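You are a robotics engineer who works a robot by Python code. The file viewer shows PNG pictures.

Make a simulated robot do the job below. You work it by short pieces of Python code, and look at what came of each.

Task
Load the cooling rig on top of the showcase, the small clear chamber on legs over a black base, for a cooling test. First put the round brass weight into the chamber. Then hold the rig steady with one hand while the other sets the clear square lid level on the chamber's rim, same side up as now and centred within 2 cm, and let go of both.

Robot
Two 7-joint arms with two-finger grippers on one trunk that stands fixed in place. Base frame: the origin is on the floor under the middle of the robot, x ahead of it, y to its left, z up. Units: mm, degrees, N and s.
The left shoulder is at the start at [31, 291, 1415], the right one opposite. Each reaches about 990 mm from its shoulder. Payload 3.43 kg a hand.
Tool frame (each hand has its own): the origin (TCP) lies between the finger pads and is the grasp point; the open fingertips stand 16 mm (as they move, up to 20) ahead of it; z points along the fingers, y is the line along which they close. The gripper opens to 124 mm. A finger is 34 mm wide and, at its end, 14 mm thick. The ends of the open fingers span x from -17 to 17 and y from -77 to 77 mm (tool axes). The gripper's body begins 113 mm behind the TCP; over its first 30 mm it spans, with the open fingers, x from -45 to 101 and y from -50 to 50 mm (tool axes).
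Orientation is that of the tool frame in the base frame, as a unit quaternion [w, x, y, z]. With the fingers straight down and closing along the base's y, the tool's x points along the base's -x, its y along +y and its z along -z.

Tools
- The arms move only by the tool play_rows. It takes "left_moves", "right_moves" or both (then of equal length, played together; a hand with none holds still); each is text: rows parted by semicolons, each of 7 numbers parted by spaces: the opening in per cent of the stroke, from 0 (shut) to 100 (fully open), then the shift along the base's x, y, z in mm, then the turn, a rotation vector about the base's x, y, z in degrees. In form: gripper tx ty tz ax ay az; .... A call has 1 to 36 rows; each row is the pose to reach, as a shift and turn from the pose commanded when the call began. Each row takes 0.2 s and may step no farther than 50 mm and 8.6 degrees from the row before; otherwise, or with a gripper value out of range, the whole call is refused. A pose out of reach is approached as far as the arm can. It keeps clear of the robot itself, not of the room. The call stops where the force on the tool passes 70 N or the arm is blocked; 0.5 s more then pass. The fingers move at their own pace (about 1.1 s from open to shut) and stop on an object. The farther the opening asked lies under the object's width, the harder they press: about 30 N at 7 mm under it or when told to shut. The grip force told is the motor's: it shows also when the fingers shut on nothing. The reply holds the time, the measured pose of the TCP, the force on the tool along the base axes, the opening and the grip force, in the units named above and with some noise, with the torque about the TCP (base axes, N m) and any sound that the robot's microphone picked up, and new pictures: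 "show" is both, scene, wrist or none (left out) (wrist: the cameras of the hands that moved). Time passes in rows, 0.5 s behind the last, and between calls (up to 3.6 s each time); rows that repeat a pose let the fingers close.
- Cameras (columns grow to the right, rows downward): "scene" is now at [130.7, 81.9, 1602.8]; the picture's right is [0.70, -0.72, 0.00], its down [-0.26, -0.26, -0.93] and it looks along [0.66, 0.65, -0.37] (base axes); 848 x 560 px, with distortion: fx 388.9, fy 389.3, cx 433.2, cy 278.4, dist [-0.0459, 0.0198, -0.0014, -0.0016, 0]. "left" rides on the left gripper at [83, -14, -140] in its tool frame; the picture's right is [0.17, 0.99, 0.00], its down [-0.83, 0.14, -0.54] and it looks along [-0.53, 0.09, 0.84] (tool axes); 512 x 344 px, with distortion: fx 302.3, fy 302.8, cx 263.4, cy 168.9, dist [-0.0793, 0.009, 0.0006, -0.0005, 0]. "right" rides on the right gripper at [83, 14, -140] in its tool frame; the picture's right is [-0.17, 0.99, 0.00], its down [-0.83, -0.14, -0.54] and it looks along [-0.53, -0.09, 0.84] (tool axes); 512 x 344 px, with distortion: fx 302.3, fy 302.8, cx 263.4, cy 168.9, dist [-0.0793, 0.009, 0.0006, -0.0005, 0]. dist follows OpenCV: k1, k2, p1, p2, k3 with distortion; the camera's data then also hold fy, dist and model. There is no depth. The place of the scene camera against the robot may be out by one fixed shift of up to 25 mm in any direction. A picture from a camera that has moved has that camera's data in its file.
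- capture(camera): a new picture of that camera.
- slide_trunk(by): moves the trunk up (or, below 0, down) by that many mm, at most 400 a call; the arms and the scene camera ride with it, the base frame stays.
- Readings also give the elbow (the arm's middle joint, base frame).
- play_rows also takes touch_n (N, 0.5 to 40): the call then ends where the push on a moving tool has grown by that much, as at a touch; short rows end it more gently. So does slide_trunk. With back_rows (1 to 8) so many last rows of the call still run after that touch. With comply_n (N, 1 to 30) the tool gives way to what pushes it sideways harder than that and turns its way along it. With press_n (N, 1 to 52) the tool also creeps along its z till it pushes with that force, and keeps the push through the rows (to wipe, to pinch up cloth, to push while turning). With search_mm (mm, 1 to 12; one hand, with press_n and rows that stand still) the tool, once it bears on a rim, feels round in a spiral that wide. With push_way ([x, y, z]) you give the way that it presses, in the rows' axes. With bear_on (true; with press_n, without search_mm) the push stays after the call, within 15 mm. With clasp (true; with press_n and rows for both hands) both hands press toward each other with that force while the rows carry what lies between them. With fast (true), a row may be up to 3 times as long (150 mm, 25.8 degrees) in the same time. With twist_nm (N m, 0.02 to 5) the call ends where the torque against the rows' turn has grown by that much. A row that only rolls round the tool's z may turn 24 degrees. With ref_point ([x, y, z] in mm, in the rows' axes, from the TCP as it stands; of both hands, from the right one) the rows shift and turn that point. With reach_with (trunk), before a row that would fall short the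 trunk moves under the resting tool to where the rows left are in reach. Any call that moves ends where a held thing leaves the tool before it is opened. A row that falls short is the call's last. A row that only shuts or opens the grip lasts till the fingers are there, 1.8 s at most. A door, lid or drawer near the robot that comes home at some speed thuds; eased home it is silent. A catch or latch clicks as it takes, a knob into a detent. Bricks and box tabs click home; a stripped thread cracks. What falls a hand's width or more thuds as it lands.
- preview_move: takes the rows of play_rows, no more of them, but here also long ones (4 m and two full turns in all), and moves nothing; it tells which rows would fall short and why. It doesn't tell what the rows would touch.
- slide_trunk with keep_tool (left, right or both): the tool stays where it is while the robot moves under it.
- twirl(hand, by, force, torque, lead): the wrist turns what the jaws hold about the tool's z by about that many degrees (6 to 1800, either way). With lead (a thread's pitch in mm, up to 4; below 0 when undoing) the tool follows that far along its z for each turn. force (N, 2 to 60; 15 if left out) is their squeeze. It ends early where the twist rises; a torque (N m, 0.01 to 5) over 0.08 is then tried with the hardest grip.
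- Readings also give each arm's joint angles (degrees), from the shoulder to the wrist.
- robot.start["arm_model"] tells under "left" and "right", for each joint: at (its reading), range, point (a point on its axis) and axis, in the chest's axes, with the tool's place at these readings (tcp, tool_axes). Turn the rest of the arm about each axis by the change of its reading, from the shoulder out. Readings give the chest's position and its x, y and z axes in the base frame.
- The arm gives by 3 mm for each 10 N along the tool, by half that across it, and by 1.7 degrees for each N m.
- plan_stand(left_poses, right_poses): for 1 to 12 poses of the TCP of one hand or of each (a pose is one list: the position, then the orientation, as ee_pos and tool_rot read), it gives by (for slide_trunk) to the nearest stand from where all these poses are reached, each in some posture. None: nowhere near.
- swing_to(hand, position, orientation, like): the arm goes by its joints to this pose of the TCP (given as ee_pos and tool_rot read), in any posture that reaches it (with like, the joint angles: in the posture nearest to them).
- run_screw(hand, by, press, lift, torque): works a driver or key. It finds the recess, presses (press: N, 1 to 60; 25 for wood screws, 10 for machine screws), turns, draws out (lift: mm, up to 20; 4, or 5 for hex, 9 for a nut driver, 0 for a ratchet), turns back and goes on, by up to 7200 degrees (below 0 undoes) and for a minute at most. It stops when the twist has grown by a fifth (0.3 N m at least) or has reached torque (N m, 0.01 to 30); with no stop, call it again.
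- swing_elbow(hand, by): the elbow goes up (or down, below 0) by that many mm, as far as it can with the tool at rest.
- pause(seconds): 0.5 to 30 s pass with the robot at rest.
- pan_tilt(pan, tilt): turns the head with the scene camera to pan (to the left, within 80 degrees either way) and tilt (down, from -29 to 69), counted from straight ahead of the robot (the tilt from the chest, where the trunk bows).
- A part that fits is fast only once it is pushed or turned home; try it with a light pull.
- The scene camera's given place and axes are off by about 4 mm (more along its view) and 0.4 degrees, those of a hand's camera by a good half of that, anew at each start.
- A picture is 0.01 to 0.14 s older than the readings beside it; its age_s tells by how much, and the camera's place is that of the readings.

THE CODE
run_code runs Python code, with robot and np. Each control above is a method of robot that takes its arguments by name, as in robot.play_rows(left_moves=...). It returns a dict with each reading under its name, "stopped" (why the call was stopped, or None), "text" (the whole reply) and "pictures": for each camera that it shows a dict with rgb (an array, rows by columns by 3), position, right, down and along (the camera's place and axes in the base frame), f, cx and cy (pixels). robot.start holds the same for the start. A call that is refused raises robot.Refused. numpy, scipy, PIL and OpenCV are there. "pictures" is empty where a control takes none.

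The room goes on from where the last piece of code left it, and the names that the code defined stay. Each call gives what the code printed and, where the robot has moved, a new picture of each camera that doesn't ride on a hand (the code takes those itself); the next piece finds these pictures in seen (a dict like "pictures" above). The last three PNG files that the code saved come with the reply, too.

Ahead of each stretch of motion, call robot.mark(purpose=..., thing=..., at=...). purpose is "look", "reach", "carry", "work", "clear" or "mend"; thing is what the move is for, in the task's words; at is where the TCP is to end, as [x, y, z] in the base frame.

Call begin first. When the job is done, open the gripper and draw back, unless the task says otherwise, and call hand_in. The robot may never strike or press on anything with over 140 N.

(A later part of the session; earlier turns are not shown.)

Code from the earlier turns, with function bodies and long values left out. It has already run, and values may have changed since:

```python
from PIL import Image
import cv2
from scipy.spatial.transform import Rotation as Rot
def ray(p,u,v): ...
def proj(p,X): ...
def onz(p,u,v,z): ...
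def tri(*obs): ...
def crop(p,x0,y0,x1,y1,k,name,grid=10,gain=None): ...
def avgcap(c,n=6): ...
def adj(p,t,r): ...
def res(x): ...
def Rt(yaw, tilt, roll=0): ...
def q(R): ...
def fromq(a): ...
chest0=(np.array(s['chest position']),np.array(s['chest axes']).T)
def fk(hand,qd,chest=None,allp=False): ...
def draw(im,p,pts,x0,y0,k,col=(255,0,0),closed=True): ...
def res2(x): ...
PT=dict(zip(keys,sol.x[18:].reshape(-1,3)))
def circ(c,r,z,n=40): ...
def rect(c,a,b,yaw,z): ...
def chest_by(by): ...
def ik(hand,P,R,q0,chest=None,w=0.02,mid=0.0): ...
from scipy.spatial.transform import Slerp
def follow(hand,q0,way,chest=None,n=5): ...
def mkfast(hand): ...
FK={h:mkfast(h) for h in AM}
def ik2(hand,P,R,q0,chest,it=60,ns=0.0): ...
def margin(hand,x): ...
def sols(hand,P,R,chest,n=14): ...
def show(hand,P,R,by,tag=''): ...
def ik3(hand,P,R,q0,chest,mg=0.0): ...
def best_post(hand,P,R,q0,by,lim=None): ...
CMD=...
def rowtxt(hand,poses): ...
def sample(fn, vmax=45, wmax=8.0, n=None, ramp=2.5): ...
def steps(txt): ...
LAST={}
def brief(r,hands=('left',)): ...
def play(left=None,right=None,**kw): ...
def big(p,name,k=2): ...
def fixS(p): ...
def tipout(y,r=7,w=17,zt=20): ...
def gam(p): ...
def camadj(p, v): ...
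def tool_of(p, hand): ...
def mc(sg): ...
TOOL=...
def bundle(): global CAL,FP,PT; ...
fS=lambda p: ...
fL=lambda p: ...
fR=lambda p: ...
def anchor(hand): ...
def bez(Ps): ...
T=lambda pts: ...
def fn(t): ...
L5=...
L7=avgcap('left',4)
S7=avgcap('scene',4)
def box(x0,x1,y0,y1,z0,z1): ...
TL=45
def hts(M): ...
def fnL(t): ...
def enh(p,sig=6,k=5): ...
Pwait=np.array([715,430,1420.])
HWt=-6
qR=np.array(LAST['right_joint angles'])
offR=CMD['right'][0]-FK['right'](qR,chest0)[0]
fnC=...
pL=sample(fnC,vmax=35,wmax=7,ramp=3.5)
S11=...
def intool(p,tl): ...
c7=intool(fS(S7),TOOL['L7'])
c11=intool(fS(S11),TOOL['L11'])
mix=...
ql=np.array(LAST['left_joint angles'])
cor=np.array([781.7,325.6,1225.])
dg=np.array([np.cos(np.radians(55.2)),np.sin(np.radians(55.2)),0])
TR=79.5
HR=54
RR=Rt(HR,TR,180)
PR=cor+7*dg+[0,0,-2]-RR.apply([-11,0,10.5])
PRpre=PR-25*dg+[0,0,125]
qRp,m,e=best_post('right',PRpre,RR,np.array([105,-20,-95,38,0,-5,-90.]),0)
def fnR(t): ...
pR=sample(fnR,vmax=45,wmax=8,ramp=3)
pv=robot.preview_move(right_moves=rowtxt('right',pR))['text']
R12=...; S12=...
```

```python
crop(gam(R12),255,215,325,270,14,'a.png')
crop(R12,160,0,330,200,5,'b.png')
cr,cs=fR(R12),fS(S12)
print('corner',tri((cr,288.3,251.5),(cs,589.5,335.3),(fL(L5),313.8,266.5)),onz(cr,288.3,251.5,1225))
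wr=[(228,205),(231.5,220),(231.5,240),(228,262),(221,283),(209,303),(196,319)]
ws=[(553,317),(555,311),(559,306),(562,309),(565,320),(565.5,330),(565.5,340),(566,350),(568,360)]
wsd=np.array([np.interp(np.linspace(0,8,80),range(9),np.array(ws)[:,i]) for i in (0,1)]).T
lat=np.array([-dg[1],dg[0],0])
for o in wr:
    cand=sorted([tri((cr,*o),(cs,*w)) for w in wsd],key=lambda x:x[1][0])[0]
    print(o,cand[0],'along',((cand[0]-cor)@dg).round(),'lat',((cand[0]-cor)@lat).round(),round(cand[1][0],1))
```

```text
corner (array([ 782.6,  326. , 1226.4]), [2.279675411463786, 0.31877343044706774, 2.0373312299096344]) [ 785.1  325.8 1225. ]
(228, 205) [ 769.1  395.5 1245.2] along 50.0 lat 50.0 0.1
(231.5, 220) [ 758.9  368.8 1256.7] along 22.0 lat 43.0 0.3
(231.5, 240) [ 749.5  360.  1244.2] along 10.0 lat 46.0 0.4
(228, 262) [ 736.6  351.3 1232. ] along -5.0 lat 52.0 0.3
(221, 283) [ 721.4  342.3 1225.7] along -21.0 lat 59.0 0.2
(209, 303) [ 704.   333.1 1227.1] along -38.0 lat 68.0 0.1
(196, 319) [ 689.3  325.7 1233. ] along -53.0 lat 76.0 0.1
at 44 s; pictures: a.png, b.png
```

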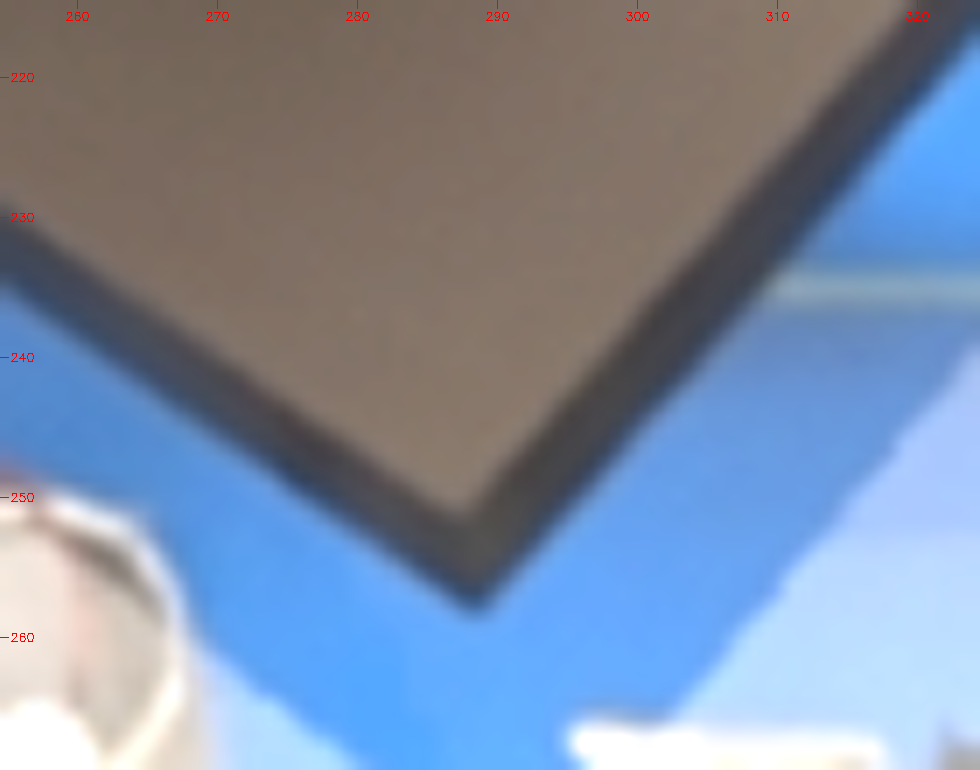

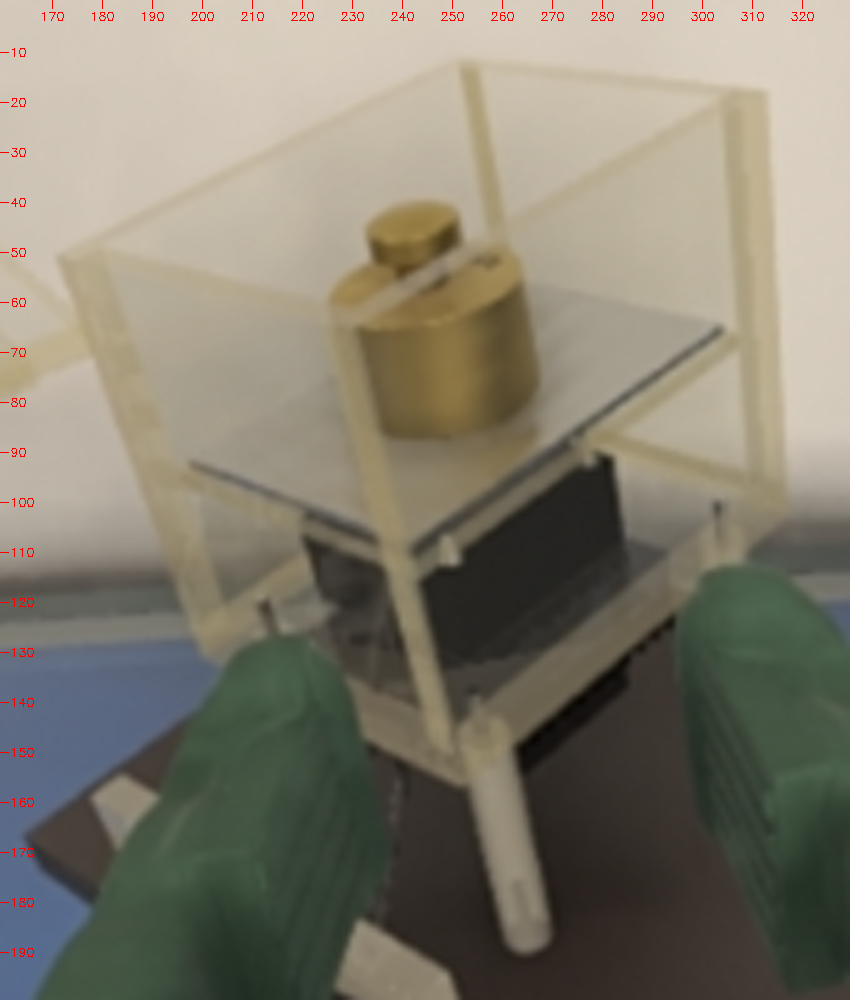

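```python
r=robot.slide_trunk(by=-100,keep_tool='left');LAST.update(r);print(r['text'])
for h in('left','right'):CMD[h]=(np.array(r[h+'_ee_pos']),fromq(r[h+'_tool_rot']));print(hts(CMD[h][1].as_matrix()))
R13=avgcap('right',6);S13=avgcap('scene',6);TOOL['R13']=CMD['right'];big(R13,'a.png')
```

```text
clock: 44.9
left_ee_pos: [712.8, 431.6, 1420.9]
left_tool_rot: [0.02, 0.922, -0.049, 0.384]
left_wrist_force: [-0.5, 0.1, -1.3]
left_moment: [0.01, 0.05, 0.04]
left_finger_gap: 25.3
left_finger_force: 27.1
left_joint angles: [164.7, -2.9, 142.3, 89.3, 42.9, 13.4, 0.1]
left_elbow: [266.4, 291.7, 1710.8]
left hand out of reach, approached as far as the arm can: row 1
right_ee_pos: [764.9, 304.5, 1346.5]
right_tool_rot: [-0.292, 0.686, 0.349, 0.567]
right_wrist_force: [-0.6, 0.1, -0.7]
right_moment: [-0.01, 0.0, -0.02]
right_finger_gap: 35.6
right_finger_force: 0.0
right_joint angles: [106.2, -13.2, -87.0, 44.2, -12.5, -3.6, -91.4]
right_elbow: [408.6, -173.0, 1399.4]
trunk travel left (down, up): [-544.0, 47.0]
chest position: [21.1, 2.5, 1403.9]
chest axes: [[0.9593, 0.0, -0.2825], [0.0, 1.0, -0.0001], [0.2825, 0.0001, 0.9593]]
head pan, tilt: [44.3, 21.7]
[-6.  45.2  0.1]
[54.2 79.3  0.3]
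at 45 s; pictures: scene, a.png
```

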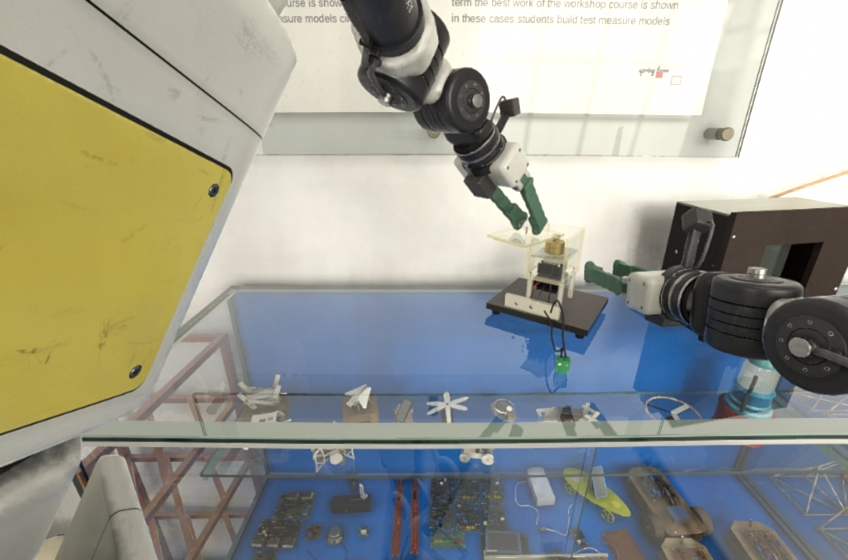

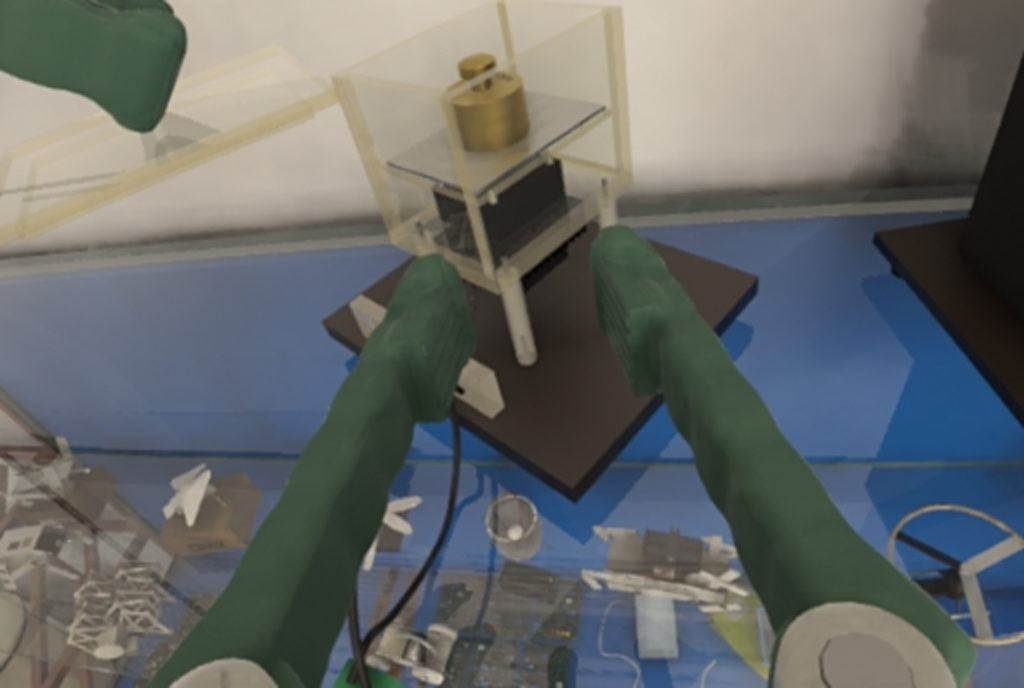

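```python
def chest_now():return (np.array(LAST['chest position']),np.array(LAST['chest axes']).T)
ch=chest_now()
print(FK['right'](np.array(LAST['right_joint angles']),ch)[0],FK['left'](np.array(LAST['left_joint angles']),ch)[0])
cor=np.array([783,326,1226.])
PR=cor+7*dg+[0,0,-2]-RR.apply([-11,0,10.5])
for d in (-15,-10,-5,0,5):
    x,e=ik3('right',PR+d*dg,RR,[100,-22,-90,29,0,-5,-90],ch)
    print(d,x.round(),round(e,1),robot.plan_stand(right_poses=[list(PR+d*dg)+q(RR)])['by'],robot.preview_move(right_moves=rowtxt('right',[(28,PR-25*dg+[0,0,25],RR),(28,PR+d*dg,RR)]))['text'])
for P,hd in (([800,436,1430],2),([820,438,1430],5),([848,441,1430],10),([848,441,1480],10),([848,441,1510],10),([815,438,1510],3)):
    print(P,robot.preview_move(left_moves=rowtxt('left',[(13,[P[0],P[1],1430],Rt(hd,TL,180)),(13,P,Rt(hd,TL,180))]))['text'][:150])
for z in (1400,1300,1200):
    lo,hi=950,1150;by=None;log=[]
    for m in range(1000,1075,5):
        log.append((m,robot.plan_stand(right_poses=[[m,-289,z]+q(Rt(0,90,0))])['by']))
    print(z,log)
```

```text
[ 765.6  306.7 1346.9] [ 713.6  433.8 1421.7]
-15 [ 97. -18. -93.  33.  -3.   2. -95.] 0.0 -200.0 every row is in reach
-10 [ 97. -20. -95.  30.  -2.   4. -94.] 0.0 -200.0 every row is in reach
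-5 [ 97. -22. -95.  25.  -2.   6. -94.] 0.0 -100.0 right hand would fall short: row 2 (row 2: the arm would meet the robot's body; short by 17.0 mm and 0.0 degrees; the last pose is in reach with the trunk moved by -50.0 mm; with reach_with the robot looks for a place from which the rows are in reach)
0 [ 97. -23. -93.  24.  -3.   6. -96.] 3.8 -100.0 right hand would fall short: row 2 (row 2: the arm would meet the robot's body; short by 23.0 mm and 0.0 degrees; the last pose is in reach with the trunk moved by -100.0 mm; with reach_with the robot looks for a place from which the rows are in reach)
5 [ 97. -23. -93.  24.  -3.   6. -96.] 8.6 None right hand would fall short: row 2 (row 2: the arm would meet the robot's body; short by 28.0 mm and 0.0 degrees; no clear posture reaches the last pose from here; with reach_with the robot looks for a place from which the rows are in reach)
[800, 436, 1430] every row is in reach
[820, 438, 1430] every row is in reach
[848, 441, 1430] every row is in reach
[848, 441, 1480] every row is in reach
[848, 441, 1510] every row is in reach
[815, 438, 1510] every row is in reach
1400 [(1000, -100.0), (1005, -100.0), (1010, -100.0), (1015, -100.0), (1020, None), (1025, None), (1030, None), (1035, None), (1040, None), (1045, None), (1050, None), (1055, None), (1060, None), (1065, None), (1070, None)]
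1300 [(1000, -200.0), (1005, -200.0), (1010, -200.0), (1015, -200.0), (1020, -200.0), (1025, -200.0), (1030, -200.0), (1035, -200.0), (1040, None), (1045, None), (1050, None), (1055, None), (1060, None), (1065, None), (1070, None)]
1200 [(1000, -300.0), (1005, -300.0), (1010, -300.0), (1015, -300.0), (1020, -300.0), (1025, -300.0), (1030, -300.0), (1035, -300.0), (1040, -300.0), (1045, -300.0), (1050, -300.0), (1055, -300.0), (1060, -400.0), (1065, None), (1070, None)]
at 45 s; pictures: scene
```

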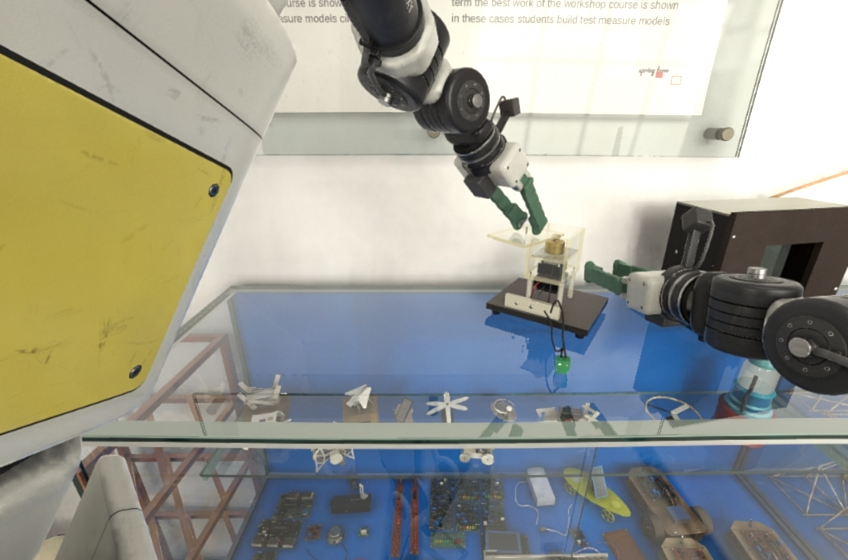

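```python
Ph=np.array([838,439.5,1430.]);Rh=Rt(10,TL,180)
print(robot.preview_move(left_moves=rowtxt('left',[(13,Ph,Rh),(13,Ph+[-10,0,95],Rh)]))['text'])
P0,R0l=CMD['left'];b=bez([P0,[760,436,1432],Ph]);sl=Slerp([0,1],Rot.concatenate([R0l,Rh]))
pth=sample(lambda t:(13,b(t),sl(t**1.5)),vmax=30,ramp=2.5)
pv=robot.preview_move(left_moves=rowtxt('left',pth))['text'];print(pv)
if pv.startswith('every'):
    robot.mark(purpose='carry',thing='clear square lid',at=[float(v) for v in Ph])
    r=play(left=pth)
    R14=avgcap('right',6);L14=avgcap('left',8);S14=avgcap('scene',6);big(R14,'a.png');big(L14,'b.png')
    TOOL['L14']=(np.array(LAST['left_ee_pos']),fromq(LAST['left_tool_rot']))
```

```text
every row is in reach
every row is in reach
left err [ 2.4 -0.1  0.2] [-0.1  0.2  0. ]
stopped None clock 46.8 chest [21.5, -0.3, 1403.4]
left ee_pos=[840.4, 439.4, 1430.2] wrist_force=[-0.1, -0.4, -1.3] moment=[0.01, -0.03, -0.02] finger_gap=25.3 finger_force=26.9 joint angles=[149.5, -1.7, 146.9, 57.9, 29.5, 27.4, 24.3] elbow=[344.7, 297.0, 1641.1]
["left joints allow a turn about the tool's z of: [0.0, -140.0]"]
at 47 s; pictures: scene, a.png, b.png
```

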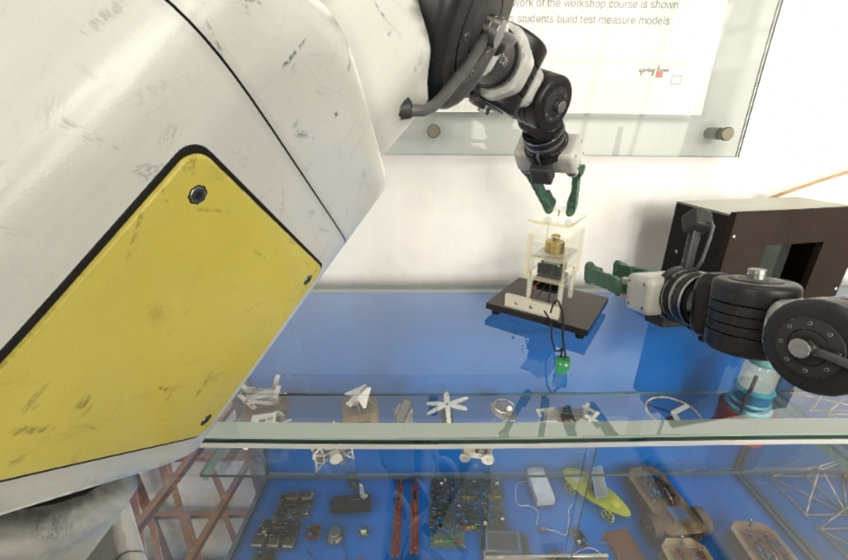

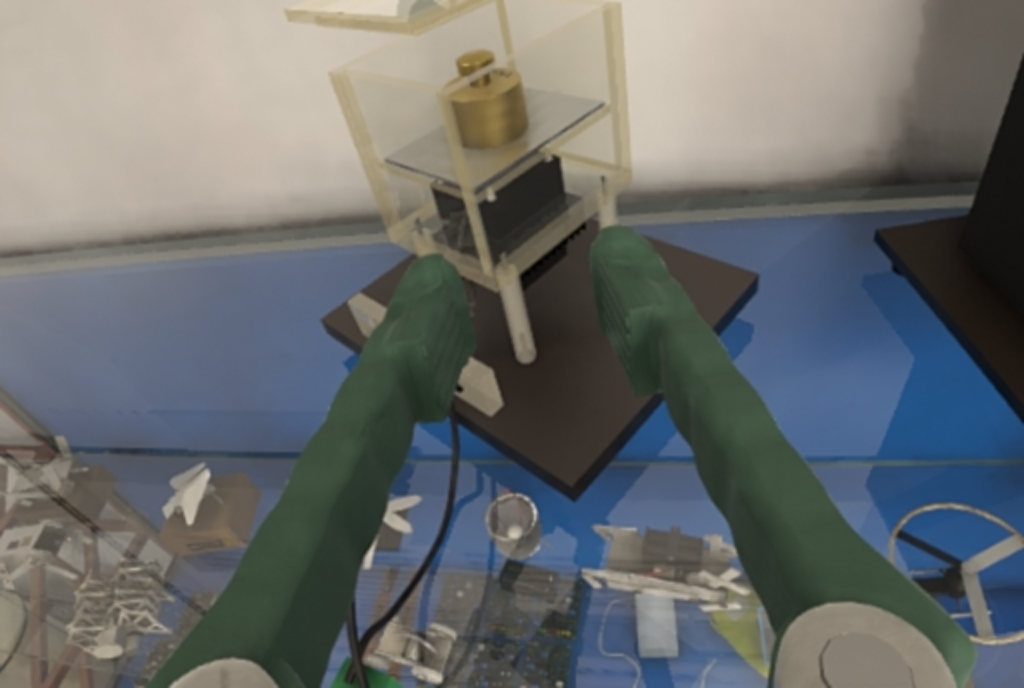

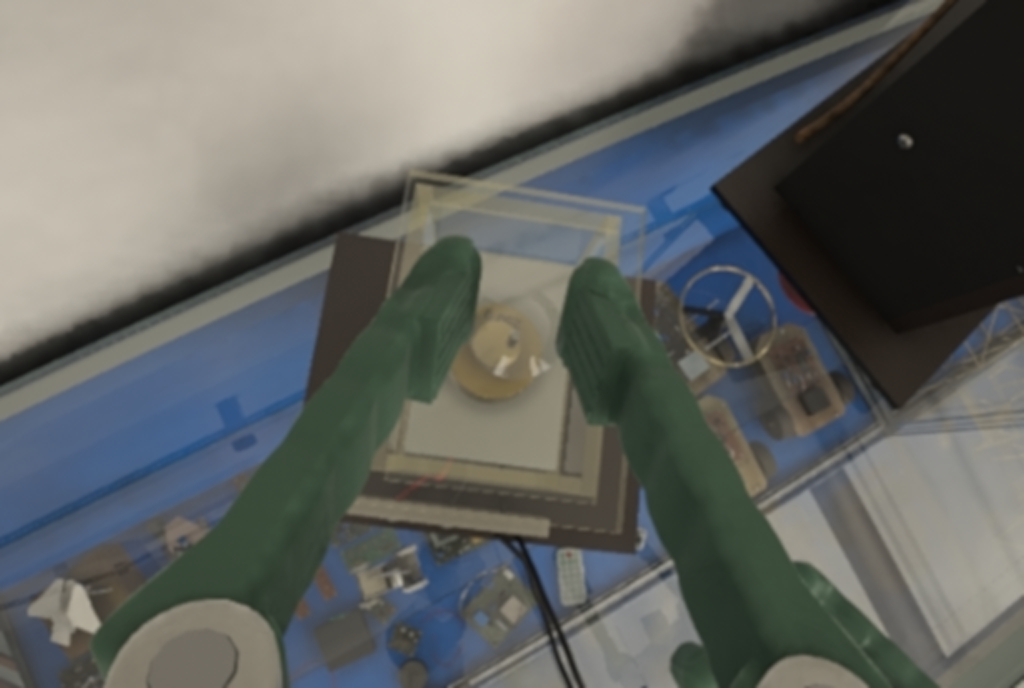

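```python
robot.mark(purpose='reach',thing='cooling rig',at=[float(v) for v in PR])
r=robot.slide_trunk(by=-90,keep_tool='left',touch_n=8);LAST.update(r);print(r['text'])
for h in('left','right'):CMD[h]=(np.array(r[h+'_ee_pos']),fromq(r[h+'_tool_rot']));print(hts(CMD[h][1].as_matrix()))
R15=avgcap('right',6);S15=avgcap('scene',6);TOOL['R15']=CMD['right'];big(R15,'a.png');crop(S15,470,120,720,340,5,'b.png')
```

```text
clock: 52.9
left_ee_pos: [840.6, 439.5, 1431.0]
left_tool_rot: [-0.034, 0.921, 0.082, 0.38]
left_wrist_force: [-0.7, -0.1, -0.4]
left_moment: [0.01, 0.03, 0.0]
left_finger_gap: 25.3
left_finger_force: 27.2
left_joint angles: [167.5, -0.6, 146.1, 54.2, 34.3, 37.2, 26.5]
left_elbow: [339.2, 304.9, 1581.7]
right_ee_pos: [767.6, 304.9, 1256.1]
right_tool_rot: [-0.292, 0.686, 0.349, 0.567]
right_wrist_force: [0.2, 0.1, -0.9]
right_moment: [0.0, -0.01, -0.02]
right_finger_gap: 35.6
right_finger_force: 0.1
right_joint angles: [115.0, -9.1, -82.5, 56.4, -15.1, -12.3, -93.6]
right_elbow: [451.2, -199.1, 1293.3]
trunk travel left (down, up): [-454.0, 137.0]
chest position: [57.9, 0.8, 1310.0]
chest axes: [[0.8909, 0.0, -0.4543], [0.0, 1.0, -0.0001], [0.4543, 0.0001, 0.8909]]
head pan, tilt: [44.3, 21.7]
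[10.2 44.8  0. ]
[54.2 79.3  0.3]
at 53 s; pictures: scene, a.png, b.png
```

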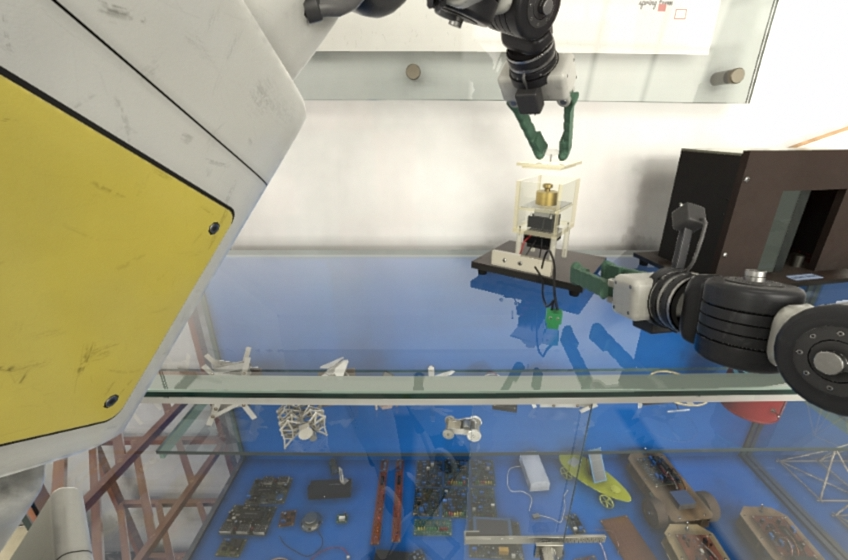

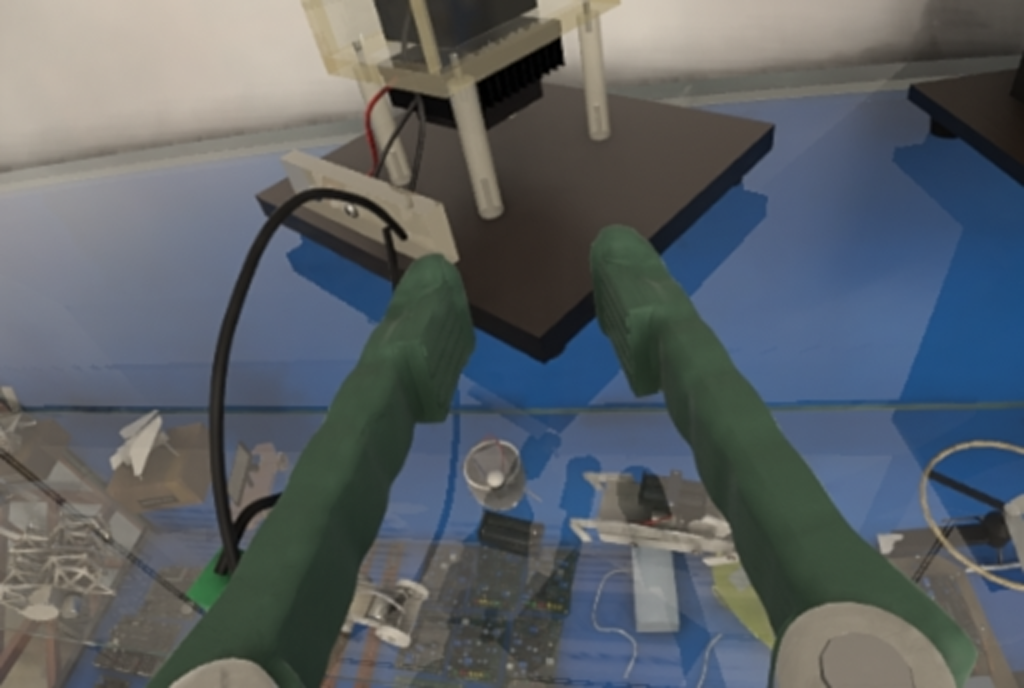

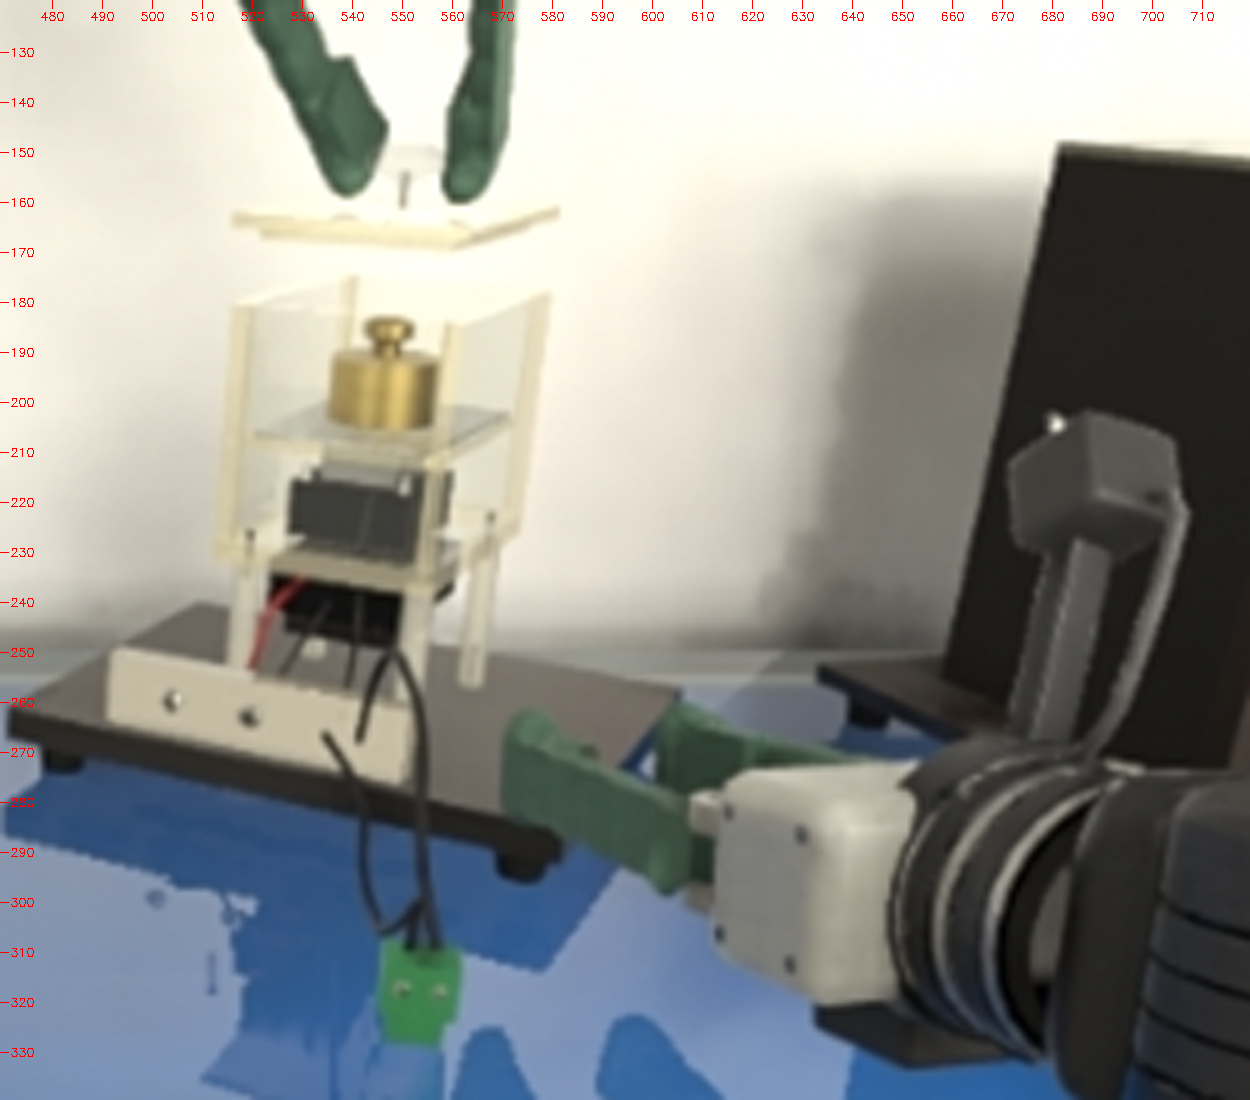

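```python
cr,cs=fR(R15),fS(S15)
a,b_=TOOL['R15']
im=crop(gam(R15),195,105,340,215,8,'a.png')
for sy in (1,-1):
    draw(im,cr,a+b_.apply(tipout(sy*24.8,zt=18)),195,105,8)
    draw(im,cr,a+b_.apply([[-11.9,sy*24.2,-22.3],[11.9,sy*24.2,-22.3]]),195,105,8,(0,0,255))
Image.fromarray(im).save('a.png')
im=crop(S15,550,245,630,310,14,'b.png')
for sy in (1,-1):draw(im,cs,a+b_.apply(tipout(sy*24.8,zt=18)),550,245,14)
draw(im,cs,[PT['baseFL'],cor,PT['baseBR']],550,245,14,(0,255,255),False)
Image.fromarray(im).save('b.png')
print(tri((cr,270.5,169.5),(fR(R12),287.8,251.5)),onz(cr,270.5,169.5,1225))
for k,o in {'led1':(504,259.5),'led2':(519.3,263),'baseFL':(471,261.5),'baseBR':(605.8,257.5),'topFL':(515.7,180.7),'topBR':(579.6,178)}.items():print(k,proj(cs,PT[k])[0]-o)
for k,o in {'baseFL':(127.5,98),'baseBR':(387.3,62.5)}.items():print(k,proj(cr,PT[k])[0]-o,onz(cr,*o,1225))
print(a+b_.apply([-11,0,10.5]))
```

```text
(array([ 784.4,  326.2, 1225.1]), [0.36350591164326557, 0.36350591164320645]) [ 784.1  326.5 1225. ]
led1 [-0.  -0.2]
led2 [ 0.3 -0.7]
baseFL [ 0.6 -0.2]
baseBR [-1.  0.]
topFL [ 0.5 -0.5]
topBR [-0.4 -0.7]
baseFL [-0.7  1. ] [ 747.5  531.2 1225. ]
baseBR [-4.2  1. ] [ 953.1  356.8 1225. ]
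[ 772.4  311.6 1243.3]
at 53 s; pictures: a.png, b.png
```

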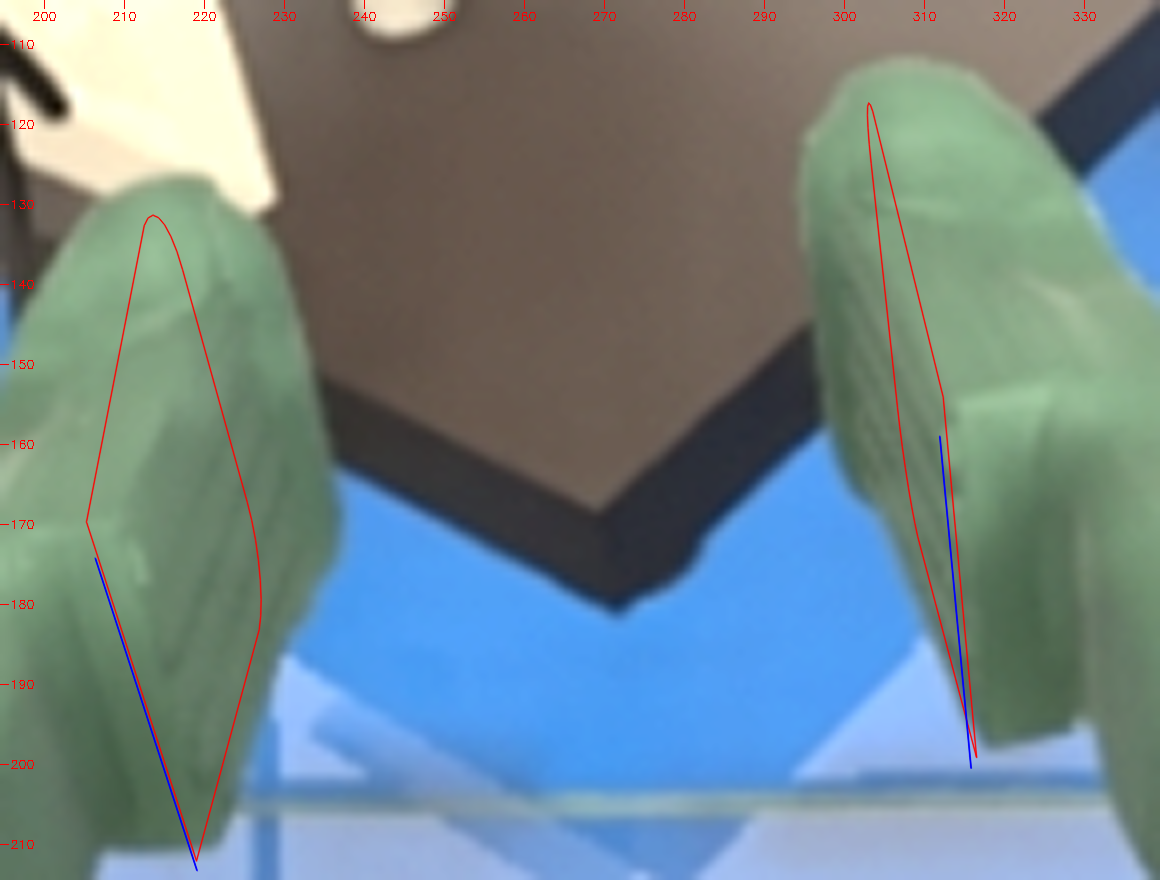

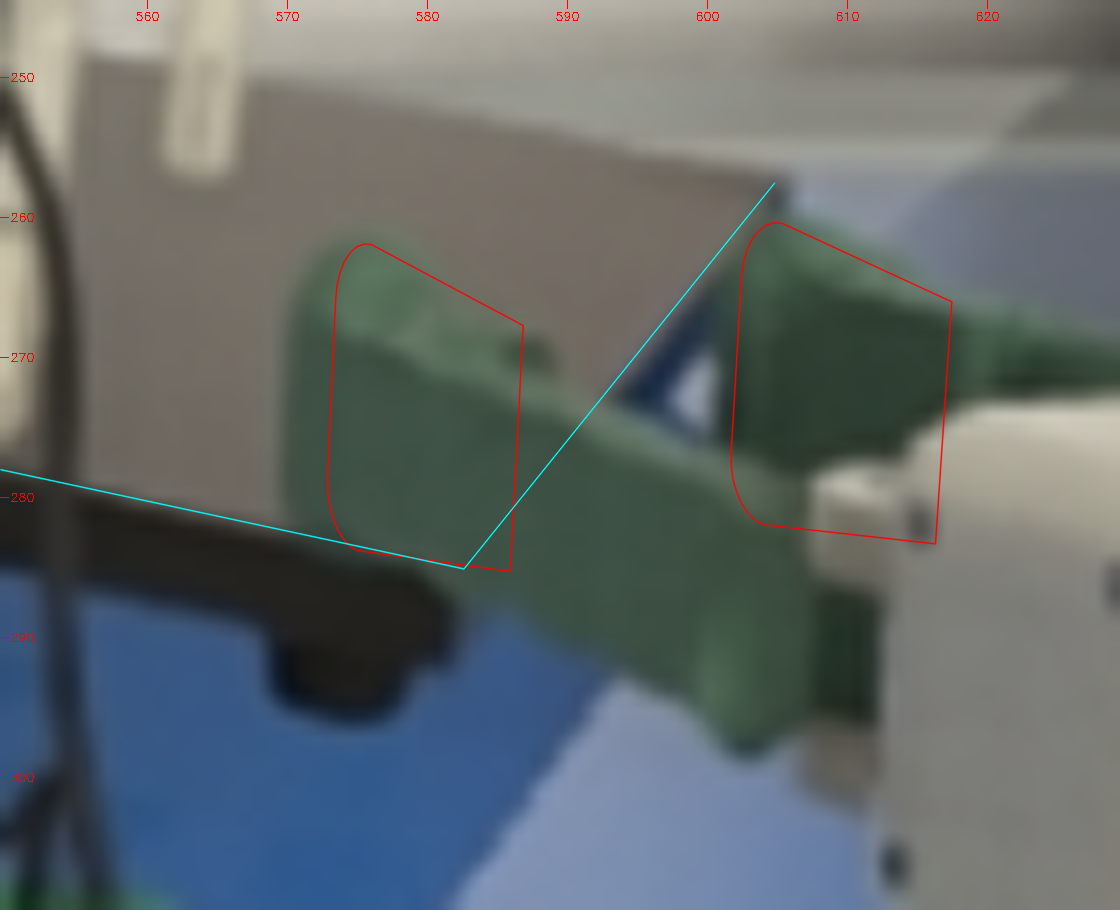

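```python
cor=np.array([782.6,326.2,1225.]);RR=Rt(55.2,78.5,180)
PR=cor+10*dg+[0,0,-2.5]-RR.apply([-11,0,10.5]);print(PR)
P0,R0r=CMD['right'];b=bez([P0,PR-14*dg+[0,0,3],PR]);sl=Slerp([0,1],Rot.concatenate([R0r,RR]))
pth=[(28,b(t),sl(t)) for t in (0.15,0.35,0.55,0.75,0.9,1)]
pv=robot.preview_move(right_moves=rowtxt('right',pth+[(28,PR+10*dg,RR)]))['text'];print(pv)
if pv.startswith('every'):
    robot.mark(purpose='reach',thing='cooling rig',at=[float(v) for v in PR])
    r=play(right=pth,touch_n=4)
    R16=avgcap('right',6);S16=avgcap('scene',6);L16=avgcap('left',8);TOOL['R16']=(np.array(LAST['right_ee_pos']),fromq(LAST['right_tool_rot']))
    crop(gam(R16),195,105,340,215,8,'a.png');crop(S16,540,250,690,350,8,'b.png')
```

```text
[ 783.7  327.8 1235.4]
right hand would fall short: row 7 (row 7: the arm would meet the robot's body; short by 10.0 mm and 0.0 degrees; no clear posture reaches the last pose from here; with reach_with the robot looks for a place from which the rows are in reach)
at 53 s; pictures: scene
```

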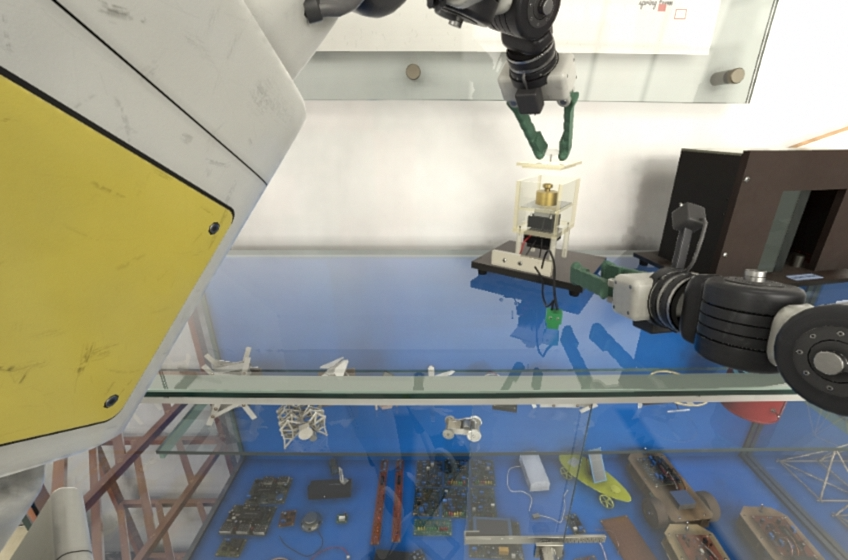

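```python
RR=Rt(54.8,79.3,180)
PR=cor+8*dg+[0,0,-2.5]-RR.apply([-11,0,10.5]);print(PR)
b=bez([P0,PR-14*dg+[0,0,3],PR]);sl=Slerp([0,1],Rot.concatenate([R0r,RR]))
pth=[(28,b(t),sl(t)) for t in (0.15,0.35,0.55,0.75,0.9,1)]
print(robot.preview_move(right_moves=rowtxt('right',pth+[(28,PR+d*dg,RR) for d in (2,4,6,8,10,12,14)]))['text'])
pv=robot.preview_move(right_moves=rowtxt('right',pth+[(28,PR+3*dg,RR)]))['text'];print(pv)
if pv.startswith('every'):
    robot.mark(purpose='reach',thing='cooling rig',at=[float(v) for v in PR])
    r=play(right=pth,touch_n=4)
    R16=avgcap('right',6);S16=avgcap('scene',6);L16=avgcap('left',8);TOOL['R16']=(np.array(LAST['right_ee_pos']),fromq(LAST['right_tool_rot']))
    crop(gam(R16),195,105,340,215,8,'a.png');crop(S16,540,250,690,350,8,'b.png');crop(gam(L16),270,230,370,330,9,'c.png')
```

```text
[ 782.4  326.  1235.3]
right hand would fall short: row 9, 10, 11, 12, 13 (row 9: the arm would meet the robot's body; short by 4.0 mm and 0.0 degrees; no clear posture reaches the last pose from here; with reach_with the robot looks for a place from which the rows are in reach)
every row is in reach
right err [ 0.2  0.1 -0.1] [-0.2 -0.1 -0.2]
stopped None clock 54.9 chest [57.8, 0.8, 1310.0]
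right ee_pos=[782.6, 326.1, 1235.2] wrist_force=[0.3, 0.9, 0.5] moment=[-0.03, -0.01, -0.01] finger_gap=35.6 finger_force=0.1 joint angles=[114.0, -14.8, -84.0, 45.3, -12.9, -6.6, -95.9] elbow=[440.4, -163.4, 1285.1]
["right joints allow a turn about the tool's z of: [60.0, 0.0]"]
at 55 s; pictures: scene, a.png, b.png, c.png
```

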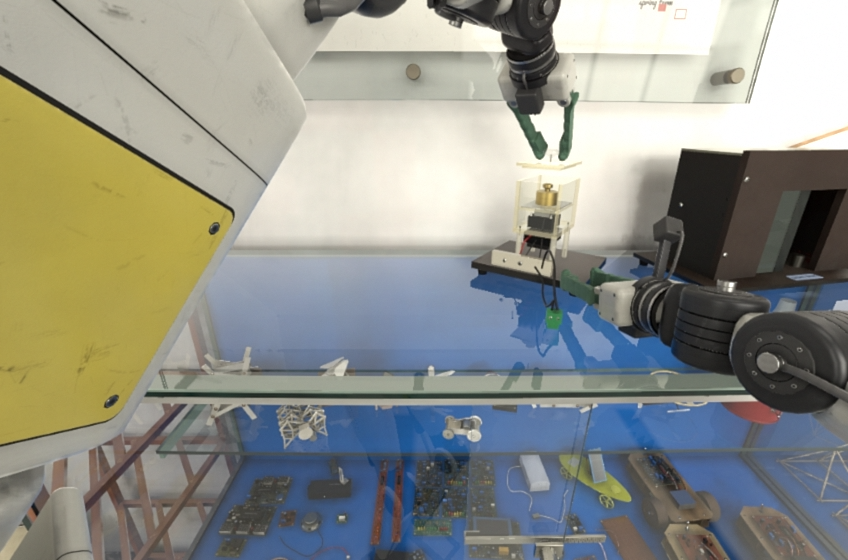

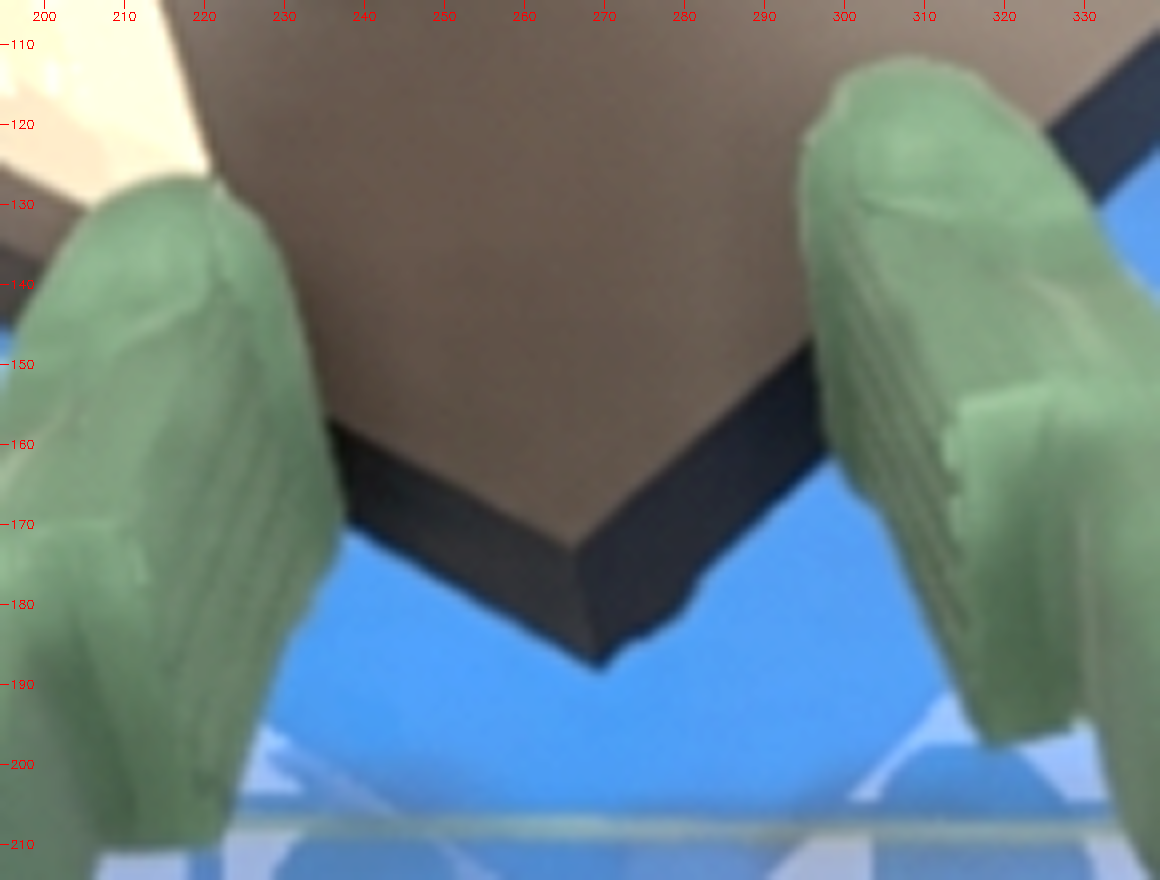

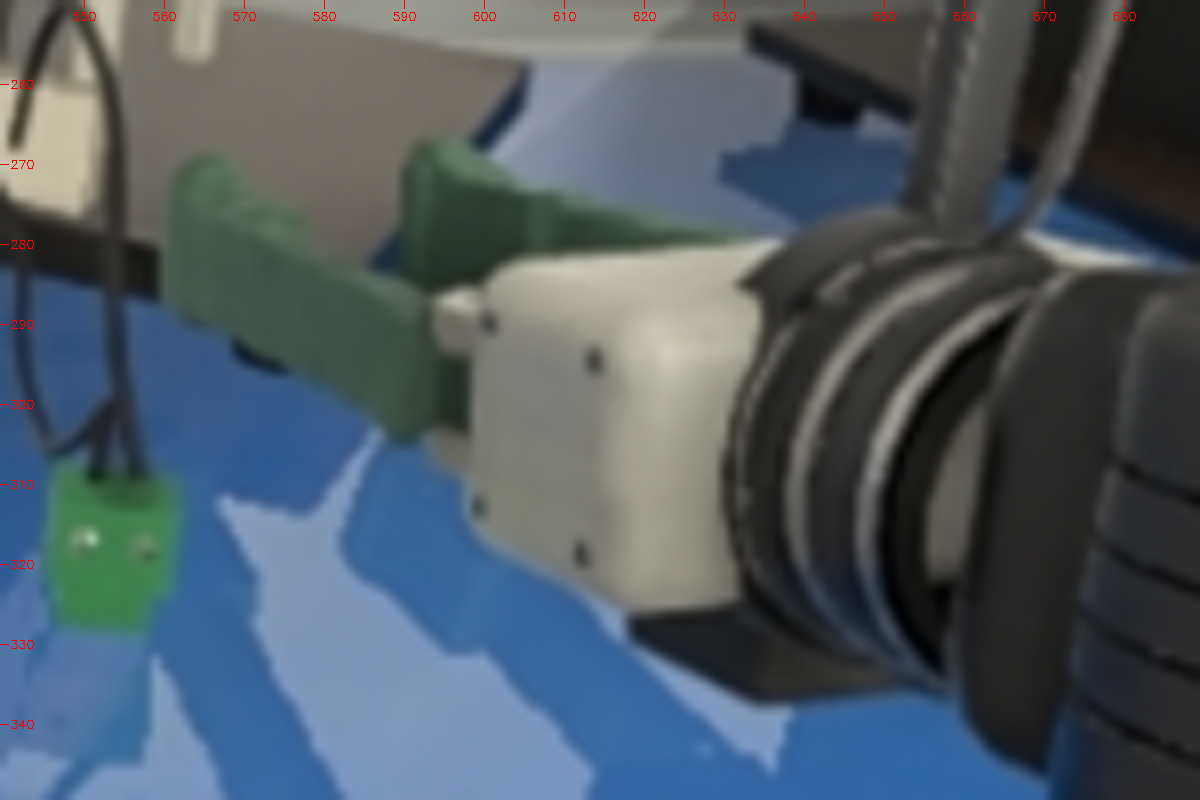

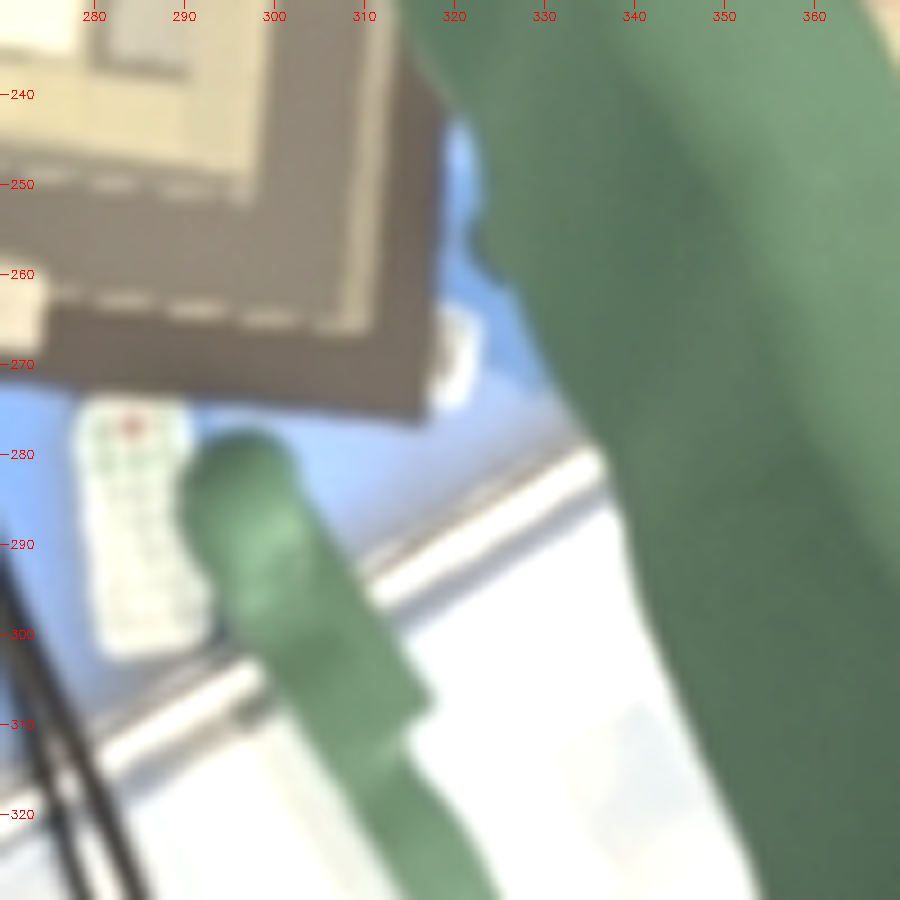

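```python
robot.mark(purpose='work',thing='cooling rig',at=[float(v) for v in PR])
r=play(right=[(23,PR,RR),(19,PR,RR),(16,PR,RR)])
R17=avgcap('right',6);S17=avgcap('scene',6);L17=avgcap('left',8)
crop(gam(R17),195,105,340,215,8,'a.png');crop(gam(L17),270,230,370,330,9,'c.png')
def shift(a,b_,x0,y0,x1,y1):
    A=cv2.cvtColor(a['rgb'][y0:y1,x0:x1],cv2.COLOR_RGB2GRAY).astype(np.float32);B=cv2.cvtColor(b_['rgb'][y0:y1,x0:x1],cv2.COLOR_RGB2GRAY).astype(np.float32)
    W=np.eye(2,3,dtype=np.float32);cv2.findTransformECC(A,B,W,cv2.MOTION_TRANSLATION,(3,60,1e-5));return W[:,2].round(2).tolist()
print('scene rig',shift(S16,S17,480,185,545,280),'scene box',shift(S16,S17,670,135,800,200))
print('left rig',shift(L16,L17,155,105,195,150),'left box',shift(L16,L17,345,60,420,130))
```

```text
right err [-2.1 -2.3 -1.1] [-0.3 -0.1 -0.3]
stopped None clock 56.1 chest [56.8, -0.8, 1309.6]
right ee_pos=[780.3, 323.7, 1234.2] wrist_force=[-3.3, -3.3, -0.1] moment=[-0.01, 0.06, 0.01] finger_gap=21.6 finger_force=9.8 joint angles=[114.1, -14.6, -84.0, 45.8, -13.1, -7.1, -95.8] elbow=[440.4, -162.7, 1284.9]
["right joints allow a turn about the tool's z of: [60.0, 0.0]"]
scene rig [-0.14000000059604645, 0.12999999523162842] scene box [-0.4099999964237213, 0.3700000047683716]
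left rig [-0.4399999976158142, -0.36000001430511475] left box [-0.4000000059604645, -0.2800000011920929]
at 56 s; pictures: scene, a.png, c.png
```

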